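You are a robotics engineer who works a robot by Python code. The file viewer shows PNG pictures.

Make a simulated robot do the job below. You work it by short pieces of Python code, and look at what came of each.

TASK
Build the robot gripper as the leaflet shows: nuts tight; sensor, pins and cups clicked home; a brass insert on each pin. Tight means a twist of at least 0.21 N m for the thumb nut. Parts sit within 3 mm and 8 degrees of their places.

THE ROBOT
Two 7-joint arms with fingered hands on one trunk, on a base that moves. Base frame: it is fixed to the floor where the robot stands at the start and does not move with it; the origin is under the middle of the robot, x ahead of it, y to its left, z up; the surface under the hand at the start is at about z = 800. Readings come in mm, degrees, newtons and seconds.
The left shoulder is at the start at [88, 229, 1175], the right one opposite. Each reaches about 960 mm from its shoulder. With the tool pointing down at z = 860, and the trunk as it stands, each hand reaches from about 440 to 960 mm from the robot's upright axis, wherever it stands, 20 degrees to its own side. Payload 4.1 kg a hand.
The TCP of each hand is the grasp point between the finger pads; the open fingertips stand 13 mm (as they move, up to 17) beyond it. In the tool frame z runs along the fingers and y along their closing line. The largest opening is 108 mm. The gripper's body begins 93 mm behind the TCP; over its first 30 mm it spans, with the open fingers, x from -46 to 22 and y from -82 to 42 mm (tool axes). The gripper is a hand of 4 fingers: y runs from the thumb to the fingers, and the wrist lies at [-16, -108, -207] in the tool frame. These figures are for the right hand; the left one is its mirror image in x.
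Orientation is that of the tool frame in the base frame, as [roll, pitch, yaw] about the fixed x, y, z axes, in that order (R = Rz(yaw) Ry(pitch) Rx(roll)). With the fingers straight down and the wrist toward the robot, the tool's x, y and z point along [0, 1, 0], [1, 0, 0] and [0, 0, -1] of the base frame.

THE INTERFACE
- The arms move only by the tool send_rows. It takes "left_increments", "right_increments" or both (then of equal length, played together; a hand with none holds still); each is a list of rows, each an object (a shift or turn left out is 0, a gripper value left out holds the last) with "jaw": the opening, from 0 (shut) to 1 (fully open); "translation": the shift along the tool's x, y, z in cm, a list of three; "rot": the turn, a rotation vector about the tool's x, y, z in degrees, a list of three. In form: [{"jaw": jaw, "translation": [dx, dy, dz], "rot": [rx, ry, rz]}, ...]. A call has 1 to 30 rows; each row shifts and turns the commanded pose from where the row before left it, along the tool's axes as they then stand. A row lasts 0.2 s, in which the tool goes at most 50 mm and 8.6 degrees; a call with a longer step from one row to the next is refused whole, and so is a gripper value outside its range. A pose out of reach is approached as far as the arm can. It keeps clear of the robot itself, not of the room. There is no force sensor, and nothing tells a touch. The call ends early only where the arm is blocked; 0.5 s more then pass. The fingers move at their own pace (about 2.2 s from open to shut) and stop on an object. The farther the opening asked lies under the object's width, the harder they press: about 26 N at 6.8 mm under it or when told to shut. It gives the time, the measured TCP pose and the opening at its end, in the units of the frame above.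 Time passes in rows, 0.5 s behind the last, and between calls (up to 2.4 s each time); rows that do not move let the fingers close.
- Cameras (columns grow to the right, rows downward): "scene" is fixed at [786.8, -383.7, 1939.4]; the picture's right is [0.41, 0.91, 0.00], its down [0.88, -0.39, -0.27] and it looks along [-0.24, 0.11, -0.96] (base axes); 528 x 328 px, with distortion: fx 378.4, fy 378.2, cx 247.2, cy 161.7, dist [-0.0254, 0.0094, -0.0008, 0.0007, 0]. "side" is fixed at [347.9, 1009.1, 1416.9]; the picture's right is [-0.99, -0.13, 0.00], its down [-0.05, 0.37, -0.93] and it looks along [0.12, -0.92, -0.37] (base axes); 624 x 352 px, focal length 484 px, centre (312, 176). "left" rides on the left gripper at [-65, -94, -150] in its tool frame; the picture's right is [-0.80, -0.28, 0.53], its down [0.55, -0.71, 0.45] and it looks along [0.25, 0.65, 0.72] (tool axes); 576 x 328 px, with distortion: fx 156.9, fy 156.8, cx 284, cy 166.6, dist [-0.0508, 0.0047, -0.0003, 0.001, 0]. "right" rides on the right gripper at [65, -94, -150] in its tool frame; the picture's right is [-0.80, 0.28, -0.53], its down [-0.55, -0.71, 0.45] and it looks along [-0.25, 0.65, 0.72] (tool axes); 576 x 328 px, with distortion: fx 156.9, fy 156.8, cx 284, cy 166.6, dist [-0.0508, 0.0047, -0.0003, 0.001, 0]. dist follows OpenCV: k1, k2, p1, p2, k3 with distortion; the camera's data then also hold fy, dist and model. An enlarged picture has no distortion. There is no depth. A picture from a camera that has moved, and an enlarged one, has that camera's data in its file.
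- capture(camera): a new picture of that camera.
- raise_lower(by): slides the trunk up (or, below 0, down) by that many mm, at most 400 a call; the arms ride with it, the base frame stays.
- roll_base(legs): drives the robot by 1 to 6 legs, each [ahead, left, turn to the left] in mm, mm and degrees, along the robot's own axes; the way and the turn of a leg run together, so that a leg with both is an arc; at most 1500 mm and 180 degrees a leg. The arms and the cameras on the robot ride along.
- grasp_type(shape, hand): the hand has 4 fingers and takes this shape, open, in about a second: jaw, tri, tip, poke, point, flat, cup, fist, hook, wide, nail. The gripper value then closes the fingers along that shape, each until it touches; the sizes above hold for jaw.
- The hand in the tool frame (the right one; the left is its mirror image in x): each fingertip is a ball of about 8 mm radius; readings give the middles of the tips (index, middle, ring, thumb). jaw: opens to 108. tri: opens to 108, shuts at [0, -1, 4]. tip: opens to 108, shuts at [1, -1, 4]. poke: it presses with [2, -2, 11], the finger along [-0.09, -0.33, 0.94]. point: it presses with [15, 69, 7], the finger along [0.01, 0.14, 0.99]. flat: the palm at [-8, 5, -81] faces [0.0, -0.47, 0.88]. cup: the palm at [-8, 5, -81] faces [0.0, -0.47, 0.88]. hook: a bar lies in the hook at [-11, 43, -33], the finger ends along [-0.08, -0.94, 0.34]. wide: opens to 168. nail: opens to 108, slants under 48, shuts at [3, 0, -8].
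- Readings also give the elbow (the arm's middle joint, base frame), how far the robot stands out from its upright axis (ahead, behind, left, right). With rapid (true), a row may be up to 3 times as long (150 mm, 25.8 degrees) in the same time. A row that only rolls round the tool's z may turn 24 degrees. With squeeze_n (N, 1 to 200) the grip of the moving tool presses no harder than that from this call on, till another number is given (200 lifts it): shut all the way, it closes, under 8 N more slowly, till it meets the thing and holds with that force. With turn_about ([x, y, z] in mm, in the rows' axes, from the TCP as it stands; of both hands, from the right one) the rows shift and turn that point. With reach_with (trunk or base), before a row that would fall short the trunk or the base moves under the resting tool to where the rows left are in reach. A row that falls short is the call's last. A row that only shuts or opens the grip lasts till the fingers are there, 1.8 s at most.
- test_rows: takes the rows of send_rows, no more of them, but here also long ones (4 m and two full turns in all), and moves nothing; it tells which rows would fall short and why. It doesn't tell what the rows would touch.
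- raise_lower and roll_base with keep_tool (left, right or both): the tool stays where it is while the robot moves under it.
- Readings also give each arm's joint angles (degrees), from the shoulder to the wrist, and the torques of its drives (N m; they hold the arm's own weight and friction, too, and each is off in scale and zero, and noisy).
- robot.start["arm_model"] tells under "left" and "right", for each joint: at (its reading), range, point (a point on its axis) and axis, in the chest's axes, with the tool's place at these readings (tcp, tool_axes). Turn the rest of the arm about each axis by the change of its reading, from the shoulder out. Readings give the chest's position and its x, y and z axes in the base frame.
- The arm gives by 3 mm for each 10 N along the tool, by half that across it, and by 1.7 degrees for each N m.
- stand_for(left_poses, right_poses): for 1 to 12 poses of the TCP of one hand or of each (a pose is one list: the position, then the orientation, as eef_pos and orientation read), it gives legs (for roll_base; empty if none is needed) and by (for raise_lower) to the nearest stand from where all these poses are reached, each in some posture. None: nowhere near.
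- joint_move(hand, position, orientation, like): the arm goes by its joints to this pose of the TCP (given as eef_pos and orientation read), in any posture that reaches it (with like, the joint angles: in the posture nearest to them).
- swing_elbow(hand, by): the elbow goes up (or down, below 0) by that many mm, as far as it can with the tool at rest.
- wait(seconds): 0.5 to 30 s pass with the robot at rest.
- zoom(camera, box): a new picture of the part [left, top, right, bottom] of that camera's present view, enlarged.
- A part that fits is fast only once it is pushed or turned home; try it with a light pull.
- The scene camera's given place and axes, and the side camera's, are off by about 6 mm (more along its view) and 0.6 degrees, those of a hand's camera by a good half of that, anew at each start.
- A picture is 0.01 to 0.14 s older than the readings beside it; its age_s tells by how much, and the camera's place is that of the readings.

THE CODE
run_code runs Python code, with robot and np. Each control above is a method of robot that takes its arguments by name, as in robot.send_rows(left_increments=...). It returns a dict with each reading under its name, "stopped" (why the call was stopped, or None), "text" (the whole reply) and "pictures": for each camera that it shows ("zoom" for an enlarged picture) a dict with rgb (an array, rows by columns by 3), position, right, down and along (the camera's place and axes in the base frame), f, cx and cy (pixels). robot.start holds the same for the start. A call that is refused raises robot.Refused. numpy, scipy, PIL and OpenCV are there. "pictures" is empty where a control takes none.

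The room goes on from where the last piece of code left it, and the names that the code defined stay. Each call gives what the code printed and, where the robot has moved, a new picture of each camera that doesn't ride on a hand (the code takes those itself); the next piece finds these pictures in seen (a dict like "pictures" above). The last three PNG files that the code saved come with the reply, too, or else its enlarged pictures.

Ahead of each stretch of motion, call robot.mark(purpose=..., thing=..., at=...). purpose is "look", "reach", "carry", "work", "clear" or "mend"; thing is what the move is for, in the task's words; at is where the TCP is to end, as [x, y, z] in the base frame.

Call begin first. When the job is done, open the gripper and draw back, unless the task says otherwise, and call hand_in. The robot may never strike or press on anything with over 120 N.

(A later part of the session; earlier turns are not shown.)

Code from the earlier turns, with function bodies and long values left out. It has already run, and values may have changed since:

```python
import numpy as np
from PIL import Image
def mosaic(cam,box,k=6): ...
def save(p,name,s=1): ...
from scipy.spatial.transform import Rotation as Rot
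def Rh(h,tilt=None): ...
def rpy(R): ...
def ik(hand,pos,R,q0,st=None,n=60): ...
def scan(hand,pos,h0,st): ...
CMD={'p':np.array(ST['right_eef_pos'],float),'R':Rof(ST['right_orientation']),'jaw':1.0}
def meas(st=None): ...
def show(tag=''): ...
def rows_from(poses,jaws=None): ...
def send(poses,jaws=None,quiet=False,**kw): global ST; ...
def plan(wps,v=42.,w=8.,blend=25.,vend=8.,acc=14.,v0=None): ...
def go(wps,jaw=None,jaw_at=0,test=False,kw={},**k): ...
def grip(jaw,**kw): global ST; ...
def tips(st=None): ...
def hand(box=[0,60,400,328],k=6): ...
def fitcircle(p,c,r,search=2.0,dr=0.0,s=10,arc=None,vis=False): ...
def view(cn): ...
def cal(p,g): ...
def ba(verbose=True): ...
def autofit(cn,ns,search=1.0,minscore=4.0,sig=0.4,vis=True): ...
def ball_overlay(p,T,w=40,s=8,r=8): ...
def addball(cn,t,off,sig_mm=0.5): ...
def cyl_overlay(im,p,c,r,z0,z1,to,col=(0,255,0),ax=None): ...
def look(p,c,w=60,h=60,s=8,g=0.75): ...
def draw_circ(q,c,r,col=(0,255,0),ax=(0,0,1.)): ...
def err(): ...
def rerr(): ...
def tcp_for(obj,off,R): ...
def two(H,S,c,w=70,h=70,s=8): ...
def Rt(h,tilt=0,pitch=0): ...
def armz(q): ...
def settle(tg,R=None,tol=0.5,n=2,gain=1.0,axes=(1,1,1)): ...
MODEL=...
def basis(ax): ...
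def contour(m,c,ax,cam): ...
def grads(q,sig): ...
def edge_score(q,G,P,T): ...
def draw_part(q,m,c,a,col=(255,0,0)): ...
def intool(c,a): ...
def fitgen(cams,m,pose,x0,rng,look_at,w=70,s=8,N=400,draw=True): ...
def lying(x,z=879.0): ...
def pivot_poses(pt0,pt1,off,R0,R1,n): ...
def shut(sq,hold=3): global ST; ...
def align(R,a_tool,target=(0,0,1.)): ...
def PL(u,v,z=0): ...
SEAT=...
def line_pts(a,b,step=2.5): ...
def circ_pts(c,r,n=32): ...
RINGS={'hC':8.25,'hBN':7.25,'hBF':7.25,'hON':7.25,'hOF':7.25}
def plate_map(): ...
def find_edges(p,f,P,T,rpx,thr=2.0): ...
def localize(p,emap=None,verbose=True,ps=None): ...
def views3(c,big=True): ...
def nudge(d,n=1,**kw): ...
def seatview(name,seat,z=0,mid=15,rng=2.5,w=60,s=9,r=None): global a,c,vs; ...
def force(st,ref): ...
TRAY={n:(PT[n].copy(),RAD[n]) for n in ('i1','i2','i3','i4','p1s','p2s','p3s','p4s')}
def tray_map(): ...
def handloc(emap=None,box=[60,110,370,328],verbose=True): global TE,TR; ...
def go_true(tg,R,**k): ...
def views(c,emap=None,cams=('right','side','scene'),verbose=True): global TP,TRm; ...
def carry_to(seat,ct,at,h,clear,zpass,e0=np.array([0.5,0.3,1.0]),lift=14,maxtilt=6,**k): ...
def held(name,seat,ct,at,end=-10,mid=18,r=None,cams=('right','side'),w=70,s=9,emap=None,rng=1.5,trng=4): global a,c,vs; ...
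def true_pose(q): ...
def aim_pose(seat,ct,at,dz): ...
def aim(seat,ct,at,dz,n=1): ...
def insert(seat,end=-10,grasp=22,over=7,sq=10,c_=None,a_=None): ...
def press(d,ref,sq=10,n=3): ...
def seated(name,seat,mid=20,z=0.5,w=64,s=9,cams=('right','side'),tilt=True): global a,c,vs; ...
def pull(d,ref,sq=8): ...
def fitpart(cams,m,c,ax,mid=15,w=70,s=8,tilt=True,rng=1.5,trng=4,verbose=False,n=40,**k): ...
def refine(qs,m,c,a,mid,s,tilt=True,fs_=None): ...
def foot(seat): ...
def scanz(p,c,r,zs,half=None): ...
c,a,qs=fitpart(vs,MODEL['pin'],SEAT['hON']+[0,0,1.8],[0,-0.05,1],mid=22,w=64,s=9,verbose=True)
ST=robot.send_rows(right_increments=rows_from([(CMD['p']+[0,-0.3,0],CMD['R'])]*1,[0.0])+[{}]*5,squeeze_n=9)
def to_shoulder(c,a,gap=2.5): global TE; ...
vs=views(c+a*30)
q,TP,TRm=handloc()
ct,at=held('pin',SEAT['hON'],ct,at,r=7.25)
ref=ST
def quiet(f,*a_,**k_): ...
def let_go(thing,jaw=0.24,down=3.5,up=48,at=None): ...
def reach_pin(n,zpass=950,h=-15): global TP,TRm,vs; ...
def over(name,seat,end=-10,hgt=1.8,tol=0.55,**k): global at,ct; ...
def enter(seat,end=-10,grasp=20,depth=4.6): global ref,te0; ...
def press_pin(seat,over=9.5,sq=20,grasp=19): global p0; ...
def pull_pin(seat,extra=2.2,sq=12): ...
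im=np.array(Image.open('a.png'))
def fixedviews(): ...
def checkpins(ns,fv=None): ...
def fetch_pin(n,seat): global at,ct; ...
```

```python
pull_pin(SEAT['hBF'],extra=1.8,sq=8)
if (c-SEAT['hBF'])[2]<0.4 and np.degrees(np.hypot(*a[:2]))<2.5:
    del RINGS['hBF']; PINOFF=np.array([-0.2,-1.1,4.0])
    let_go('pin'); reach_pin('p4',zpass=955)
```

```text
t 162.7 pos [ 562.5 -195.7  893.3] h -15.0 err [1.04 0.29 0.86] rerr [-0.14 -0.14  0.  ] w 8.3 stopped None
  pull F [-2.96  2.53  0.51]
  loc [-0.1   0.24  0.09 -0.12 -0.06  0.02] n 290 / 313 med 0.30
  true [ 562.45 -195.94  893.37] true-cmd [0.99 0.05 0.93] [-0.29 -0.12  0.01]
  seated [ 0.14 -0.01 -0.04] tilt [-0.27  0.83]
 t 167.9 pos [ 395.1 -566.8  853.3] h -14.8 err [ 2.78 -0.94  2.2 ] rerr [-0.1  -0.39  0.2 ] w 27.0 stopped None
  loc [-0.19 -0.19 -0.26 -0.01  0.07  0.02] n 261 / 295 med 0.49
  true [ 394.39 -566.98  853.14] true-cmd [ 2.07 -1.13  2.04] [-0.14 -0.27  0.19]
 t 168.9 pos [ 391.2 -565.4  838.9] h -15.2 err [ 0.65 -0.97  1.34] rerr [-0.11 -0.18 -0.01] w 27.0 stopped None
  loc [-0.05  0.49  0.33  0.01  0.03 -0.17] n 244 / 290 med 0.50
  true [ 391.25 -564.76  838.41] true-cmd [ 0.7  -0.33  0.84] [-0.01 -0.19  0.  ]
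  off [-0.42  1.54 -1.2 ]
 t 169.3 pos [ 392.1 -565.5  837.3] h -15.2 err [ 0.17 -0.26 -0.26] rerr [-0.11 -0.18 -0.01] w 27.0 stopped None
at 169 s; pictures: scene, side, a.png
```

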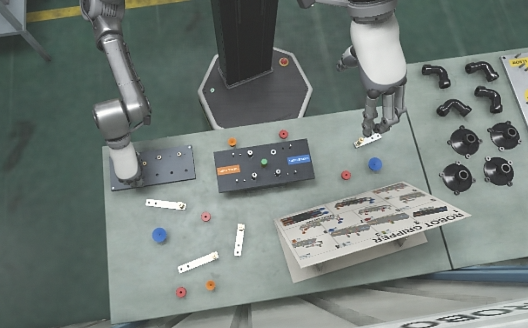

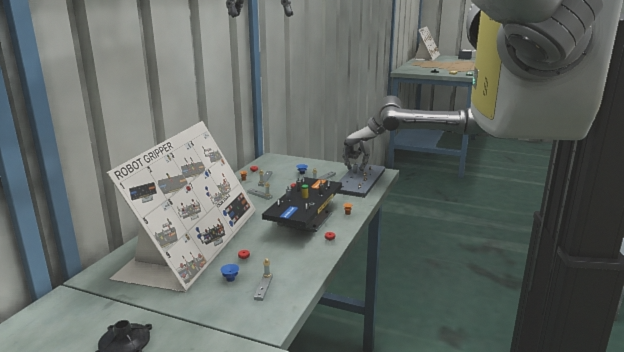

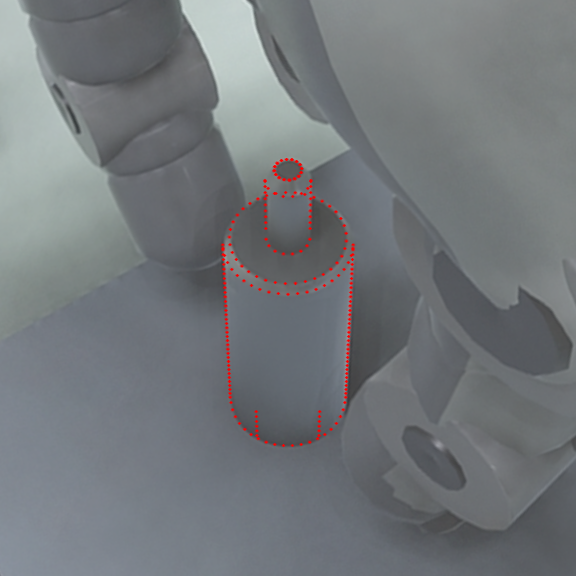

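```python
fetch_pin('p4','hBN')
over('pin',SEAT['hBN'],r=7.25)
```

```text
shut t 171.6 pos [ 392.3 -566.   837.5] h -15.2 err [ 0.37 -0.76 -0.06] rerr [-0.11 -0.18 -0.01] w 7.3 stopped None
  tips [[1.1, 9.8, 5.3], [-9.1, -2.6, -63.2], [-26.8, -5.4, -70.4], [0.2, -13.9, 2.6]]
 t 176.1 pos [ 494.5 -174.   910.4] h -14.7 err [0.42 1.92 3.73] rerr [ 0.18 -0.12  0.3 ] w 7.4 stopped None
  tips [0.8, 9.1, 4.1] [0.2, -13.9, 2.6] q [3.7, 16.6, -36.9, 122.7, -15.9, -92.1, 52.5] elbow [121.2, -328.3, 973.2]
  loc [-0.75 -1.51 -0.86  0.03 -0.11  0.04] n 274 / 288 med 0.24
  true [ 494.63 -174.89  909.79] true-cmd [0.55 1.02 3.11] [ 0.04 -0.26  0.26]
  end off [-1.24 -1.85 11.01] tilt [-3.68  4.87] in tool [-1.04 -2.01 18.73] [ 0.07 -0.05 -1.  ]
 t 176.8 pos [ 494.7 -172.3  901.6] h -14.7 err [-0.62  1.76  4.13] rerr [ 0.15 -0.21  0.3 ] w 7.4 stopped None
  loc [-0.27  0.39 -0.28  0.14 -0.08  0.06] n 268 / 285 med 0.22
  true [ 495.97 -173.38  901.38] true-cmd [0.65 0.68 3.92] [ 0.08 -0.25  0.27]
  end off [-2.81  3.91  2.22] tilt [ 0.04 -1.09] in tool [ 1.49 -5.01 18.98] [-0.02  0.03 -1.  ]
 t 177.5 pos [ 497.5 -176.   901.4] h -14.7 err [-0.62  1.98  4.35] rerr [ 0.27 -0.14  0.3 ] w 7.7 stopped None
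  loc [ 0.83  0.62  0.2   0.1  -0.09  0.11] n 274 / 296 med 0.25
  true [ 498.32 -176.57  901.49] true-cmd [0.19 1.4  4.45] [ 0.17 -0.26  0.25]
  end off [-2.51  3.68  2.79] tilt [ 4.1  -6.54] in tool [ 3.05 -6.8  18.56] [-0.09  0.13 -0.99]
 t 178.2 pos [ 499.9 -180.7  900.3] h -14.7 err [-0.73  0.96  4.25] rerr [ 0.44 -0.29  0.3 ] w 7.4 stopped None
  loc [-0.89 -0.54 -0.96 -0.07  0.08  0.03] n 276 / 302 med 0.25
  true [ 500.9  -179.5   900.69] true-cmd [0.26 2.16 4.64] [ 0.26 -0.18  0.27]
  end off [-2.43  3.35  3.18] tilt [  9.89 -11.86] in tool [ 4.27 -8.61 17.63] [-0.15  0.25 -0.96]
at 178 s; pictures: scene, side, a.png
```

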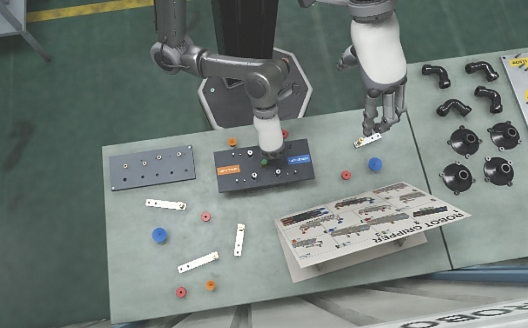

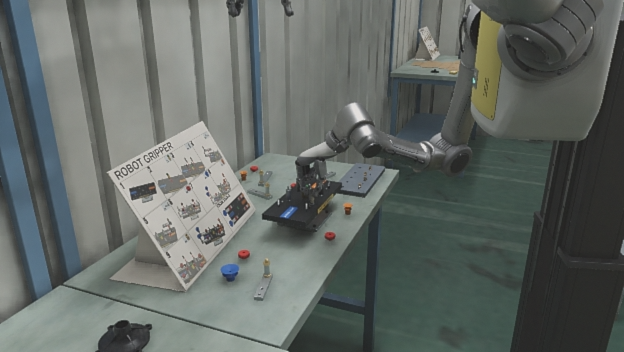

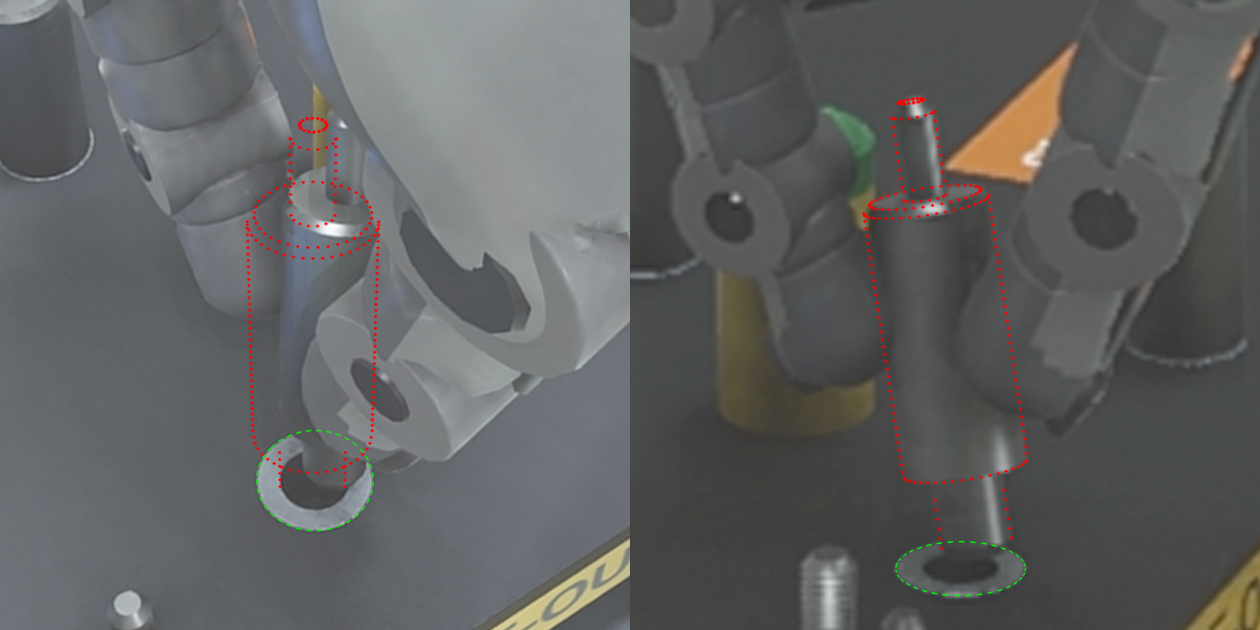

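```python
qs0=[look(v,SEAT['hBN']+[0,0,28],70,70,9) for v in vs]
print(ST['right_fingertips'])
best=[]
for tx,ty in ((8,-10),(8,-16),(12,-14),(5,-20),(10,-22)):
    ax=np.array([np.tan(np.radians(tx)),np.tan(np.radians(ty)),1]); ax/=np.linalg.norm(ax)
    for off in ([-2,0,0],[-2,-2,0]):
        c2,a2,qs=fitpart(vs,MODEL['pin'],SEAT['hBN']+off+ax*10.5,ax,mid=18,w=70,s=9,rng=2,n=10)
        G=[grads(look(v,SEAT['hBN']+[0,0,28],70,70,9),1.35) for v in vs]
        sc=sum(edge_score(q,g,*contour(MODEL['pin'],c2,a2,q['position'])) for q,g in zip(qs0,G)); best.append((sc,c2,a2))
best.sort(key=lambda r:-r[0])
for b in best[:5]: print(round(b[0]),b[1]-b[2]*10-SEAT['hBN'],np.degrees(b[2][:2]))
_,c,a=best[0]
for q in qs0: draw_part(q,MODEL['pin'],c,a)
save(np.hstack([q['rgb'] for q in qs0]),'a.png'); print(TRm.T@(c-TP),TRm.T@a,TRm.T@(c+a*15-TP))
```

```text
[[0.8, 9.1, 4.1], [-9.2, -3.1, -64.0], [-26.7, -3.7, -71.6], [0.2, -13.9, 2.6]]
1069 [-1.65 -1.73  0.74] [  9.5  -13.44]
1068 [-1.67 -1.71  0.75] [  9.52 -13.47]
1068 [-1.61 -1.74  0.72] [  9.45 -13.45]
1067 [-1.63 -1.72  0.73] [  9.46 -13.46]
1067 [-1.66 -1.7   0.78] [  9.51 -13.5 ]
[-0.74 -6.63 20.14] [-0.18  0.25 -0.95] [-3.44 -2.95  5.86]
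at 178 s; pictures: a.png
```

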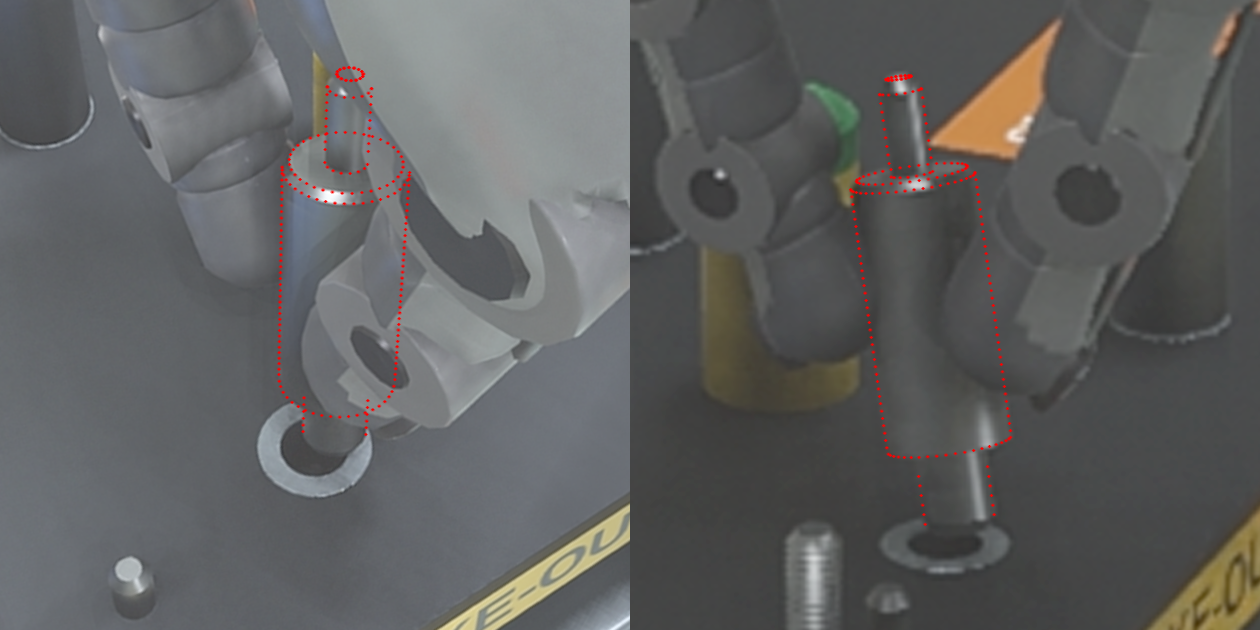

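```python
robot.mark(purpose="mend",thing="pin",at=[float(v) for v in SEAT['hBN']+[0,0,36]])
ct,at=TRm.T@(c-TP),TRm.T@a
TE=np.array([0.5,1.0,2.5]); p1,R1=aim_pose(SEAT['hBN'],ct,at,17.5)
up=(CMD['p']+[0,0,7],CMD['R']); pt0=up[0]+up[1]@(ct-at*10); pt1=p1+R1@(ct-at*10)
ps=[(CMD['p']+[0,0,3],CMD['R']),up]+pivot_poses(pt0,pt1,ct-at*10,CMD['R'],R1,4)
print(rpy(R1),robot.test_rows(right_increments=rows_from(ps))['text'])
send(ps); print(ST['right_fingertips'])
def held(name,seat,ct,at,end=-10,mid=18,r=None,cams=('right','side'),w=70,s=9,emap=None,rng=2.5,trng=6,wide=True):
    global vs,c,a
    vs=views(meas()[0]+meas()[1]@(ct+at*mid*0.7),emap,cams); m=MODEL[name]; c0,a0=TP+TRm@ct,TRm@at
    qs0=[look(v,c0+a0*mid,w,w,s) for v in vs]; G=[grads(q,s*0.15) for q in qs0]; best=[]
    for d in ([0,0,0],[3,0,0],[-3,0,0],[0,0,3],[0,0,-3]) if wide else ([0,0,0],):
        c2,a2,_=fitpart(vs,m,c0+TRm@np.array(d,float),a0,mid=mid,w=w,s=s,rng=rng,trng=trng,n=12)
        best.append((sum(edge_score(q,g,*contour(m,c2,a2,q['position'])) for q,g in zip(qs0,G)),c2,a2))
    best.sort(key=lambda b:-b[0]); _,c,a=best[0]
    print('  end off',c+a*end-seat,'tilt',np.degrees(a[:2]),'in tool',TRm.T@(c-TP),TRm.T@a,'scores',[round(b[0]) for b in best])
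    for q in qs0:
        draw_part(q,m,c,a)
        if r: draw_circ(q,seat,r)
    save(np.hstack([q['rgb'] for q in qs0]),'a.png')
    return TRm.T@(c-TP),TRm.T@a
ct,at=held('pin',SEAT['hBN'],ct,at,r=7.25)
```

```text
[165.64  10.66  73.88] every row is in reach
right fingertips at the last pose, as now bent (base frame): [[507.0, -173.0, 905.0], [480.0, -163.0, 969.0], [473.0, -178.0, 979.0], [485.0, -168.0, 901.0]]
 t 179.9 pos [ 497.3 -171.6  907.5] h -13.4 err [ 0.38 -0.09  1.76] rerr [-0.29 -0.47 -0.08] w 7.1 stopped None
[[0.8, 9.1, 4.1], [-9.2, -3.1, -64.0], [-26.7, -3.7, -71.6], [0.2, -13.9, 2.6]]
  loc [ 0.15 -0.45 -0.61  0.15  0.03 -0.11] n 268 / 292 med 0.27
  true [ 497.56 -171.31  907.44] true-cmd [0.63 0.2  1.71] [-0.15 -0.33 -0.14]
  end off [ 3.01 -4.04  6.73] tilt [-6.21  6.11] in tool [-2.16 -4.54 21.1 ] [-0.11  0.12 -0.99] scores [1086, 1086, 1085, 1085, 1085]
at 180 s; pictures: scene, side, a.png
```

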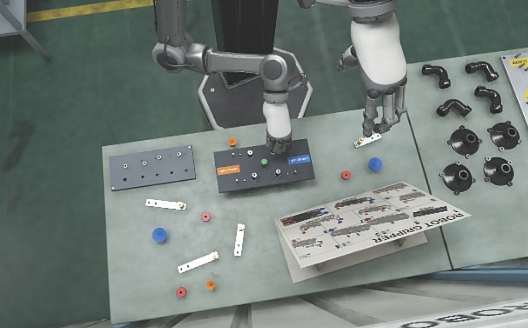

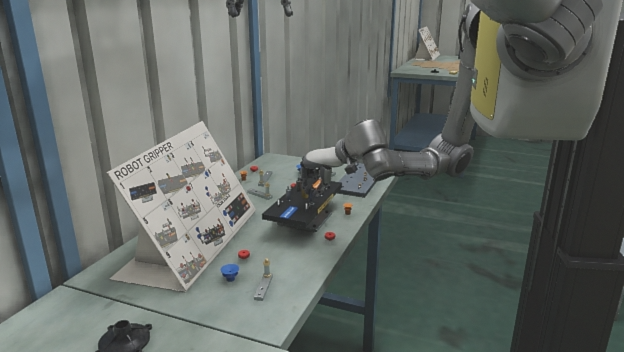

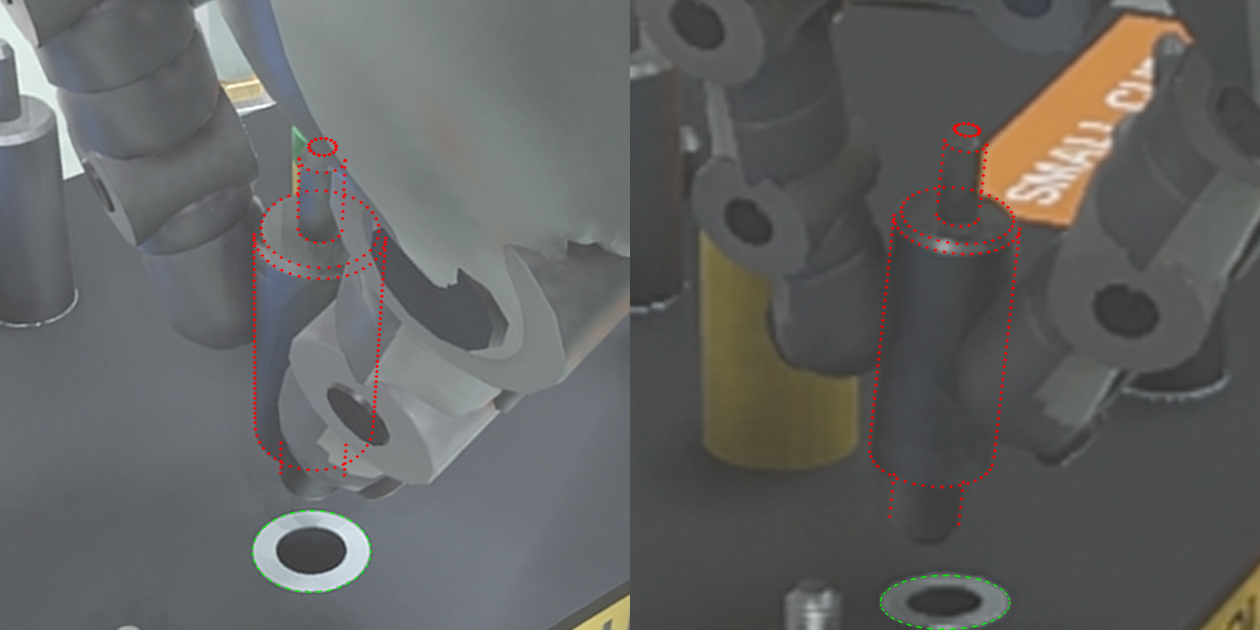

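```python
import inspect
seat=SEAT['hBN']
ct,at=held('pin',seat,ct,at,r=7.25)
print(ST['right_fingertips'],ST['right_joint angles'],ST['right_elbow'])
p,R=aim_pose(seat,ct,at,14); print(p-CMD['p'],np.degrees(Rot.from_matrix(R@CMD['R'].T).as_rotvec()),Rot.from_matrix(R).as_euler('xyz',degrees=True))
```

```text
loc [ 0.14 -0.45 -0.61  0.15  0.03 -0.1 ] n 267 / 292 med 0.27
  true [ 497.56 -171.31  907.44] true-cmd [0.64 0.19 1.7 ] [-0.16 -0.33 -0.14]
  end off [ 2.8  -3.84  6.73] tilt [-5.99  5.91] in tool [-2.05 -4.73 21.01] [-0.12  0.13 -0.99] scores [1075, 1074, 1073, 1073, 946]
[[0.8, 9.1, 4.1], [-9.2, -3.1, -64.0], [-26.7, -3.7, -71.6], [0.2, -13.9, 2.6]] [3.7, 17.0, -46.7, 116.3, -36.1, -89.5, 56.4] [117.0, -328.4, 973.2]
[ 0.44  0.64 -2.33] [ 5.92  6.03 -0.02] [173.12   6.57  74.98]
at 180 s; pictures: a.png
```

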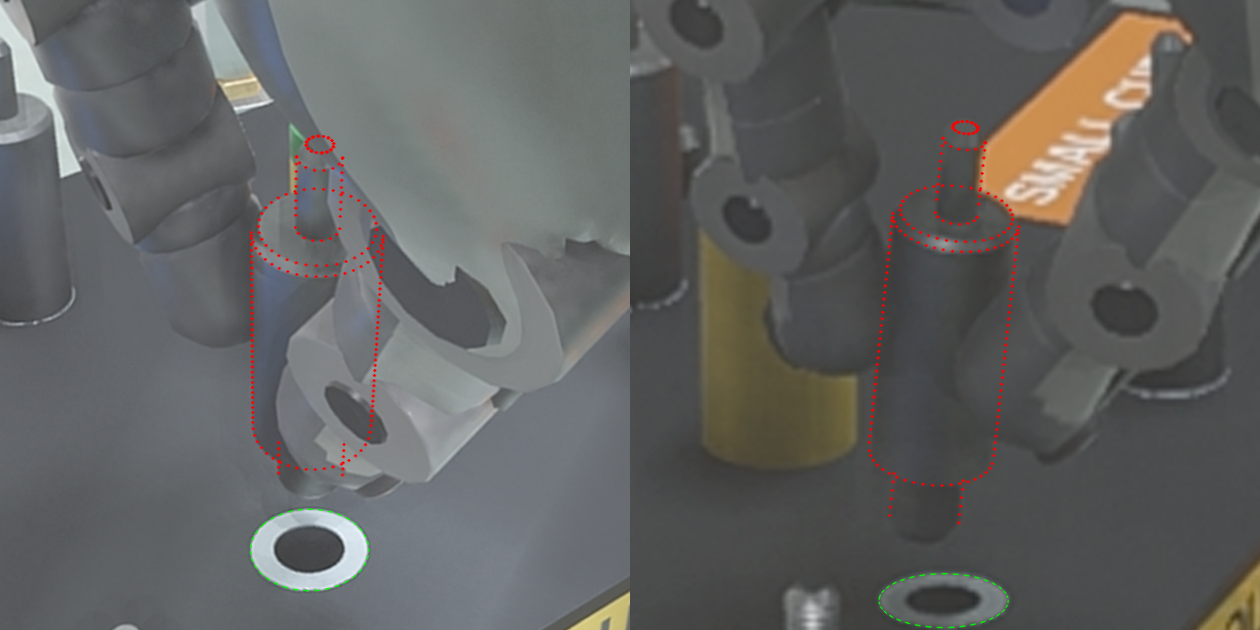

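```python
robot.mark(purpose="carry",thing="pin",at=[float(v) for v in aim_pose(seat,ct,at,14)[0]])
aim(seat,ct,at,14,n=3)
ct,at=held('pin',seat,ct,at,r=7.25)
```

```text
t 181.0 pos [ 497.7 -169.6  904.8] h -14.2 err [0.34 1.27 1.39] rerr [-0.3  -0.25 -0.04] w 7.1 stopped None
  loc [-0.85 -0.01  0.63  0.1  -0.01  0.1 ] n 260 / 277 med 0.25
  true [ 498.18 -169.97  904.48] true-cmd [0.81 0.9  1.07] [-0.3  -0.16 -0.11]
  end off [0.15 0.59 3.38] tilt [0.1 0.2] in tool [-2.06 -4.68 21.03] [-0.11  0.12 -0.99] scores [1076, 1075, 1075, 984, 969]
at 181 s; pictures: scene, side, a.png
```

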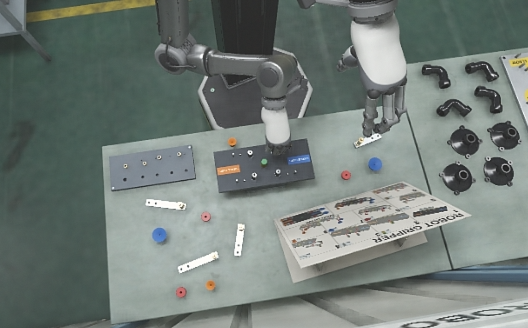

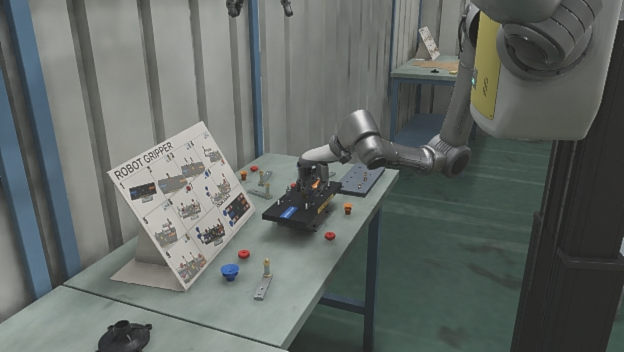

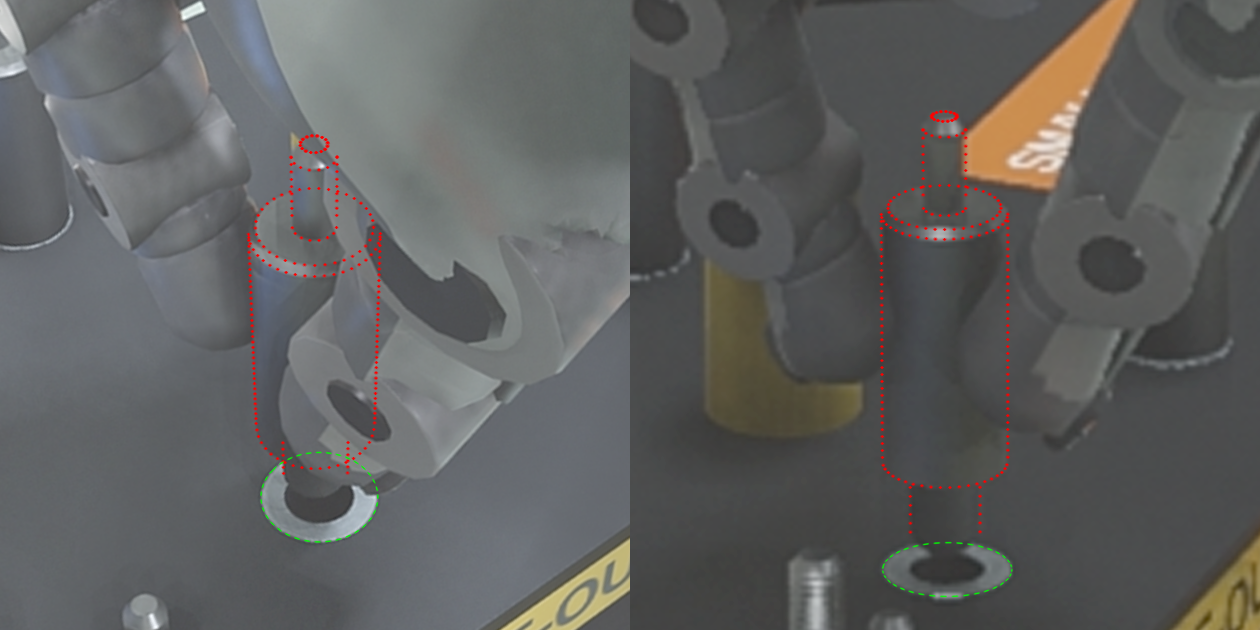

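```python
robot.mark(purpose="work",thing="pin",at=[float(v) for v in CMD['p']-[0,0,8]])
rest=enter(seat,depth=5.0)
print(force(ST,ref),ST['right_fingertips'])
ct,at=held('pin',seat,ct,at,r=7.25,end=0)
```

```text
[ 0.26 -0.97 -2.02] [[0.8, 9.1, 4.1], [-9.2, -3.1, -64.0], [-26.7, -3.7, -71.6], [0.2, -13.9, 2.6]]
  loc [-1.13 -0.76 -0.39  0.14  0.08  0.08] n 257 / 280 med 0.26
  true [ 498.44 -170.11  897.46] true-cmd [1.26 1.42 2.43] [-0.39 -0.26 -0.17]
  end off [0.01 0.37 6.93] tilt [1.09 0.9 ] in tool [-2.32 -5.03 20.44] [-0.1   0.14 -0.99] scores [1080, 1080, 1080, 1080, 1079]
at 182 s; pictures: scene, side, a.png
```

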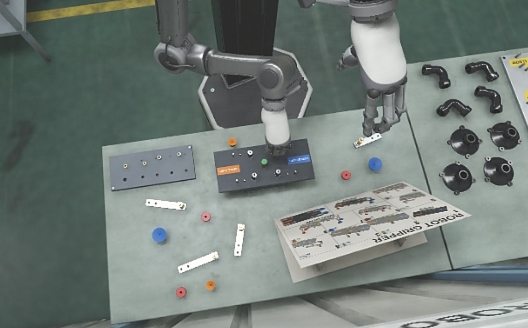

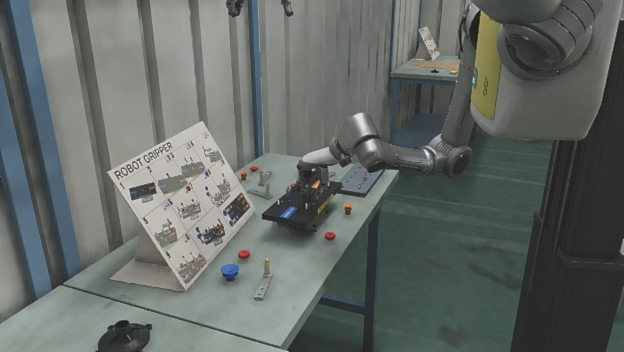

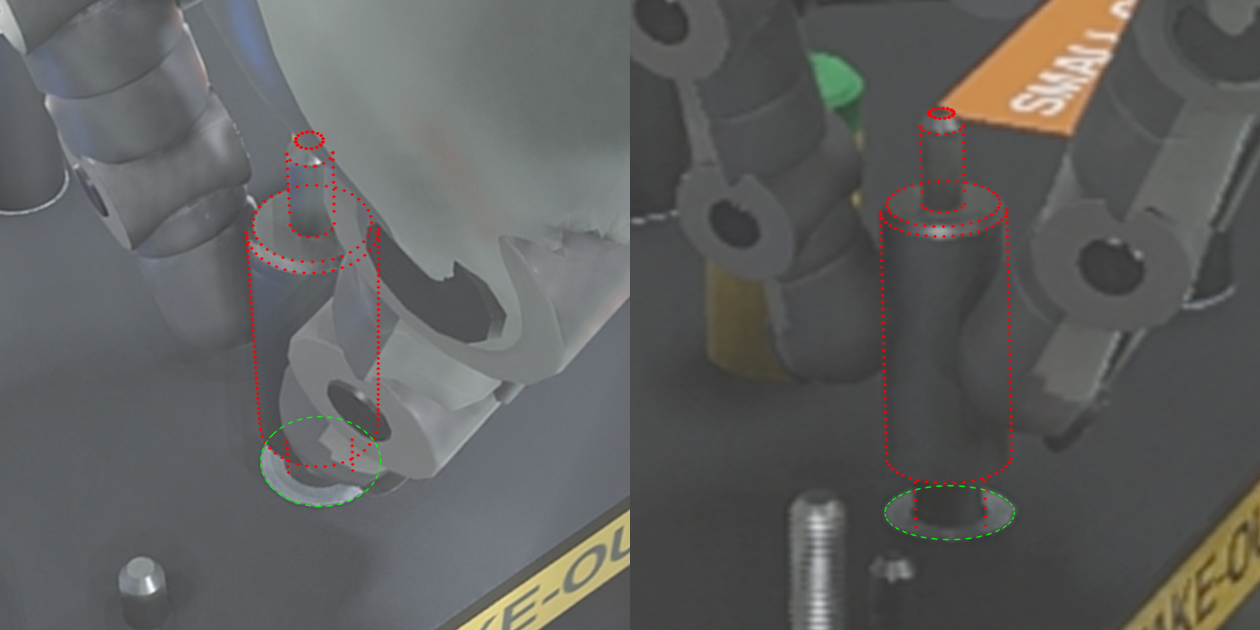

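```python
g=c+a*17-seat
nudge([-g[0],-g[1],-3.0],n=2)
print(force(ST,ref),ST['right_fingertips'])
ct,at=held('pin',seat,ct,at,r=7.25,end=0,wide=False)
```

```text
t 183.0 pos [ 497.1 -170.6  895.1] h -14.2 err [0.25 1.57 3.07] rerr [-0.33 -0.34 -0.03] w 7.1 stopped None
[-1.06 -1.39 -3.16] [[0.8, 9.1, 4.1], [-9.2, -3.1, -64.0], [-26.7, -3.7, -71.6], [0.2, -13.9, 2.6]]
  loc [ 0.09 -0.55  0.38  0.19 -0.07  0.08] n 248 / 271 med 0.25
  true [ 498.36 -170.64  895.9 ] true-cmd [1.51 1.53 3.87] [-0.36 -0.3  -0.17]
  end off [0.11 0.09 5.55] tilt [ 0.82 -0.07] in tool [-2.07 -4.89 20.23] [-0.12  0.14 -0.98] scores [1064]
at 183 s; pictures: scene, side, a.png
```

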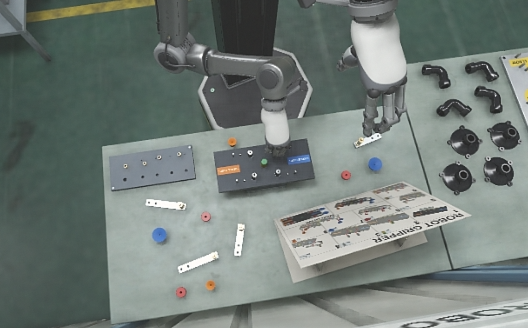

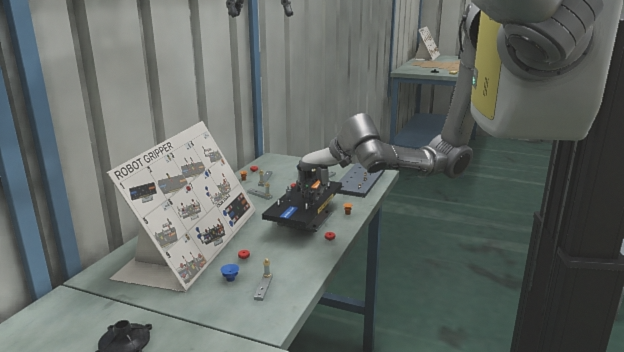

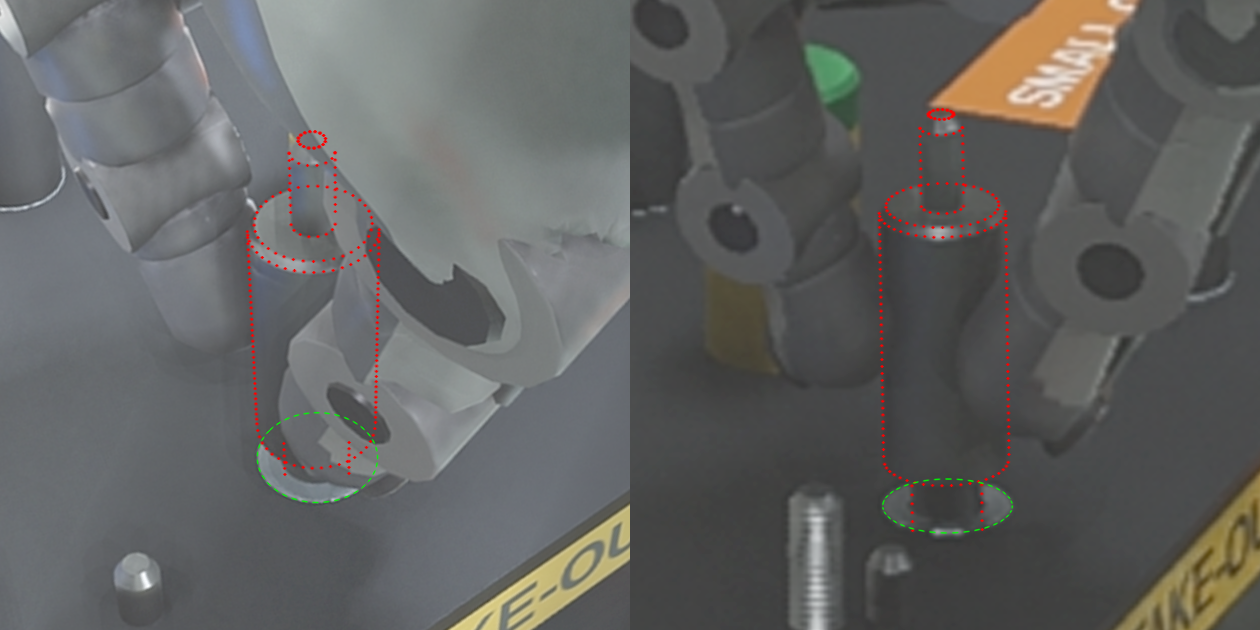

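```python
R=Rh(-15); tg=tcp_for(seat+[0,0,5.5+18.5],[0.55,-0.9,4],R); e0=np.array([0.8,0.6,1.2])
print(tg,tg-e0-CMD['p'])
robot.mark(purpose="mend",thing="pin",at=[float(v) for v in tg])
p0=CMD['p']+[0,0,2.2]
send([(p0,CMD['R'])]*3,[0.24,None,None],quiet=True); print(ST['right_fingertips'])
go([(tg-e0,R)],v=14,v0=4,vend=4,acc=5,w=4)
seated('pin',seat,z=5.5,mid=25); print('in tool',TRm.T@(c+a*18.5-TP)); print(ST['right_fingertips'])
```

```text
[ 495.57 -175.25  898.05] [-2.08 -3.68  4.82]
[[0.0, 19.9, 4.5], [-8.9, -3.9, -59.7], [-27.6, -5.8, -66.2], [-1.0, -21.6, 3.0]]
 t 185.4 pos [ 494.8 -175.5  898.5] h -15.2 err [0.03 0.35 1.65] rerr [-0.19  0.05 -0.2 ] w 26.3 stopped None
  loc [-1.05 -0.02  1.03 -0.06 -0.06 -0.02] n 255 / 278 med 0.21
  true [ 495.46 -175.38  898.19] true-cmd [0.69 0.47 1.34] [-0.34 -0.06 -0.13]
  seated [ 0.06 -0.45  5.25] tilt [ 0.36 -3.14]
in tool [-0.64 -0.28  4.43]
[[-0.8, 20.1, 4.8], [-8.7, -4.3, -50.8], [-27.1, -8.1, -59.9], [-1.0, -21.6, 3.0]]
at 185 s; pictures: scene, side, a.png
```

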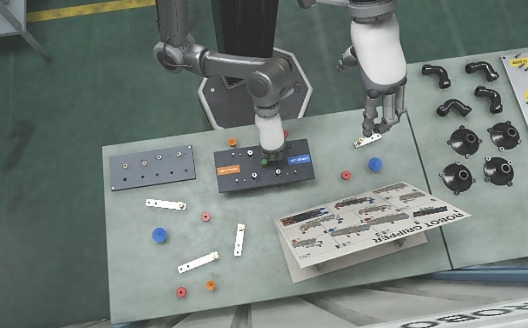

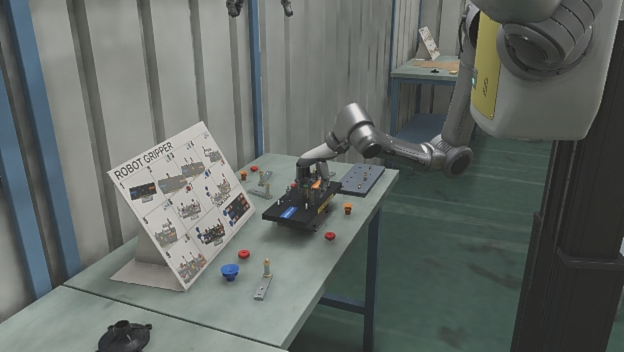

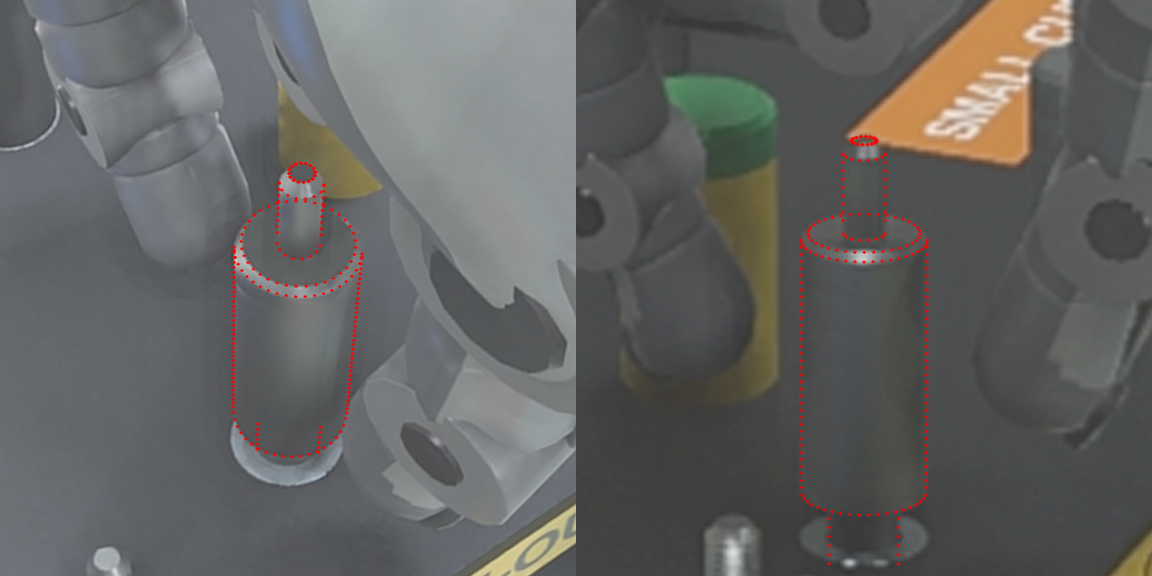

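```python
robot.mark(purpose="reach",thing="pin",at=[float(v) for v in CMD['p']])
nudge(CMD['R']@[-0.9,0.3,0],quiet=True)
ref=ST; shut(14,4)
seated('pin',seat,z=5.3,mid=25); print('in tool',TRm.T@(c+a*18.5-TP)); print(force(ST,ref)); te0=TE[2]
```

```text
shut t 188.1 pos [ 494.8 -175.2  898.1] h -15.2 err [-0.03  1.6   1.25] rerr [-0.32 -0.02 -0.2 ] w 11.0 stopped None
  tips [[1.2, 10.4, 3.4], [-9.0, -3.3, -61.8], [-27.3, -5.5, -69.8], [0.4, -15.1, 2.7]]
  loc [-0.39  0.31  0.03  0.03 -0.1   0.1 ] n 257 / 281 med 0.23
  true [ 495.74 -176.01  898.4 ] true-cmd [0.91 0.8  1.55] [-0.41 -0.12 -0.12]
  seated [-0.69 -0.03  5.51] tilt [-3.44 -1.5 ]
in tool [ 0.29 -2.88  4.37]
[-0.75  0.14  0.4 ]
at 188 s; pictures: scene, side, a.png
```

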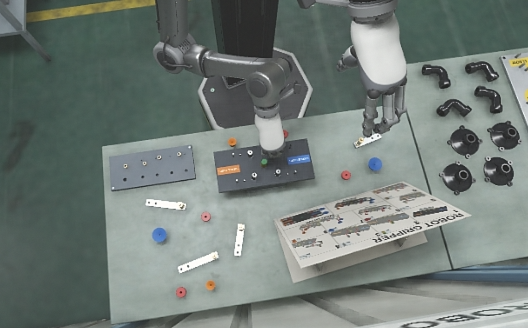

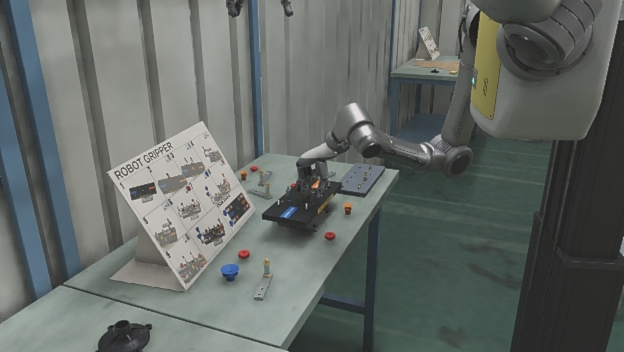

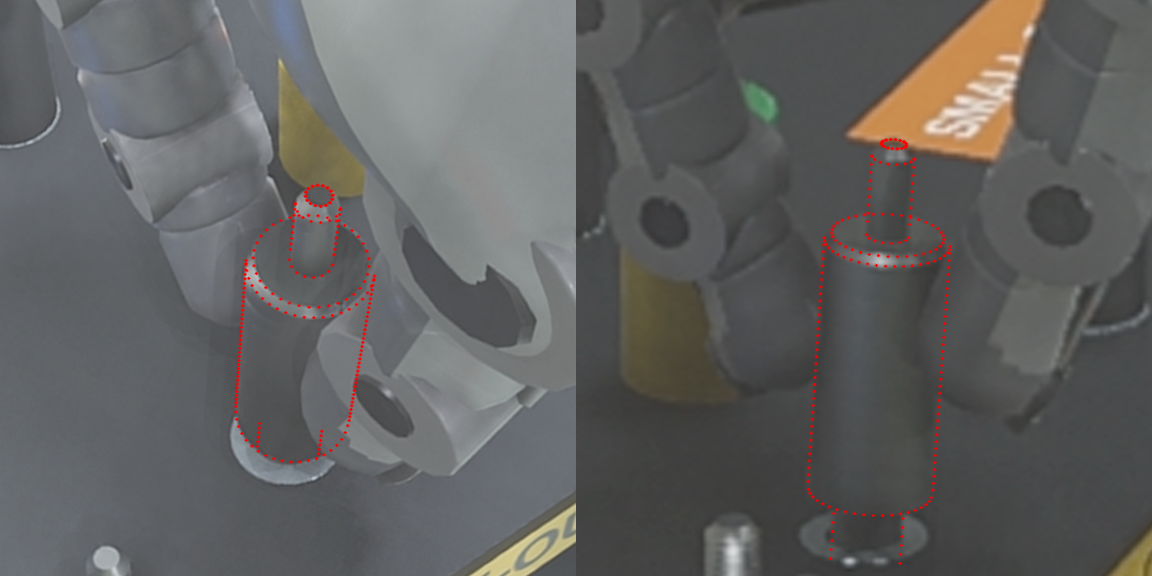

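```python
robot.mark(purpose="work",thing="pin",at=[float(v) for v in CMD['p']-[0,0,6]])
press_pin(seat,over=9.5,sq=21,grasp=18.5)
```

```text
t 190.0 pos [ 497.4 -175.5  890.6] h -15.0 err [1.34 0.51 8.76] rerr [-0.23 -0.46  0.  ] w 8.3 stopped None
  press F [  0.55   0.53 -13.13] [1.0, 9.7, 4.4] [0.9, -14.3, 2.6]
  loc [-0.5  -0.34 -0.8   0.   -0.02  0.06] n 236 / 271 med 0.22
  true [ 497.43 -175.18  891.41] true-cmd [1.37 0.83 9.57] [-0.39 -0.44 -0.19]
  seated [-0.02  0.13  0.18] tilt [0.17 0.29]
  in tool [ 0.23 -2.72  2.15] defl 8.01431144082278
at 190 s; pictures: scene, side, a.png
```

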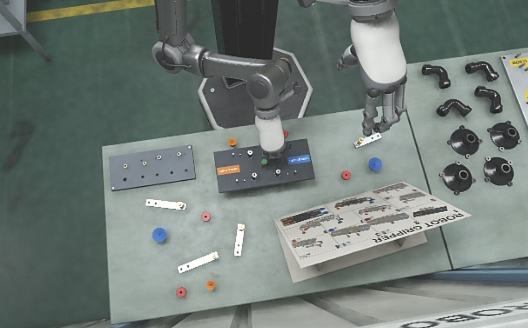

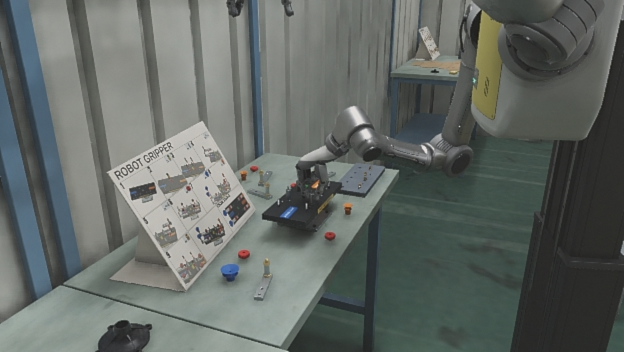

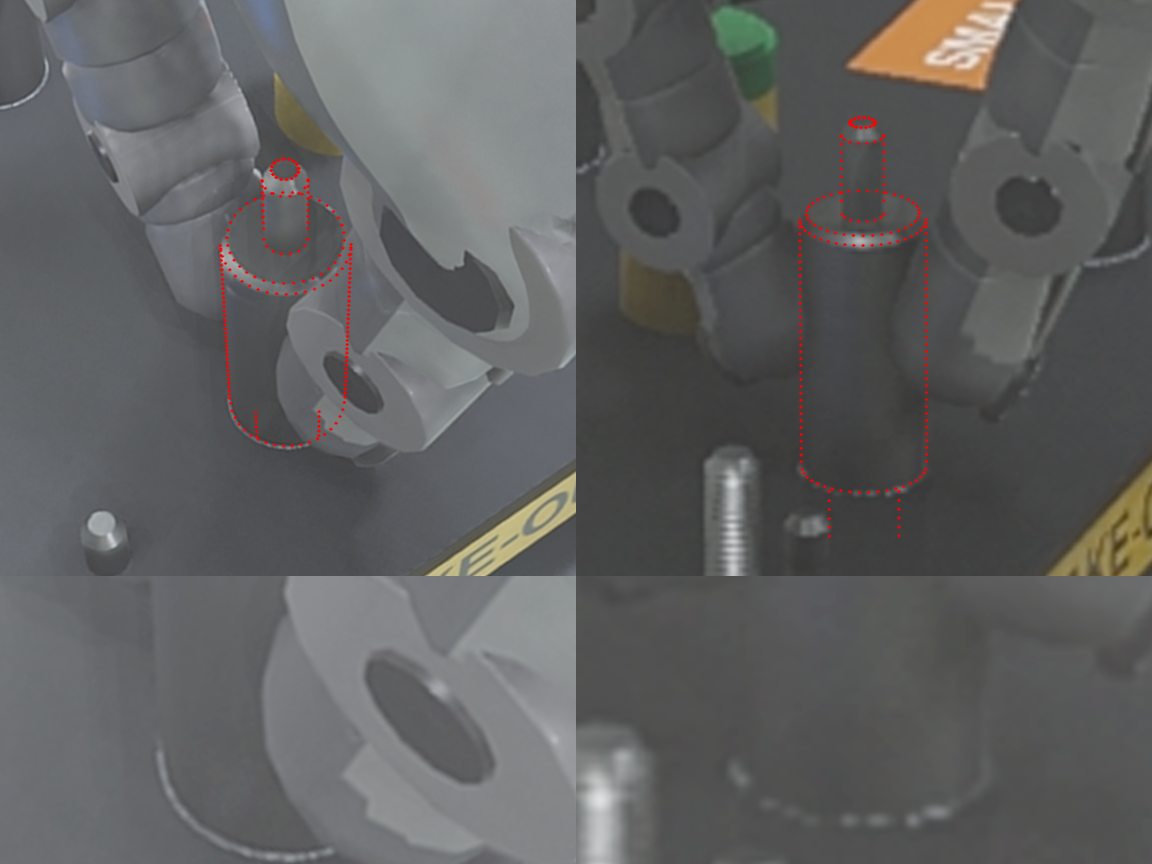

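```python
pull_pin(seat,extra=3.0,sq=14)
```

```text
t 191.1 pos [ 498.4 -176.2  894. ] h -15.1 err [1.86 0.05 0.34] rerr [-0.25 -0.14 -0.1 ] w 8.3 stopped None
  pull F [ 0.16 -1.25  2.5 ]
  loc [-0.16  0.8  -0.78  0.02 -0.03  0.07] n 252 / 278 med 0.22
  true [ 498.14 -175.61  893.79] true-cmd [1.61 0.64 0.13] [-0.33  0.03 -0.1 ]
  seated [-0.02 -0.17  0.32] tilt [-0.17 -2.7 ]
at 191 s; pictures: scene, side, a.png
```

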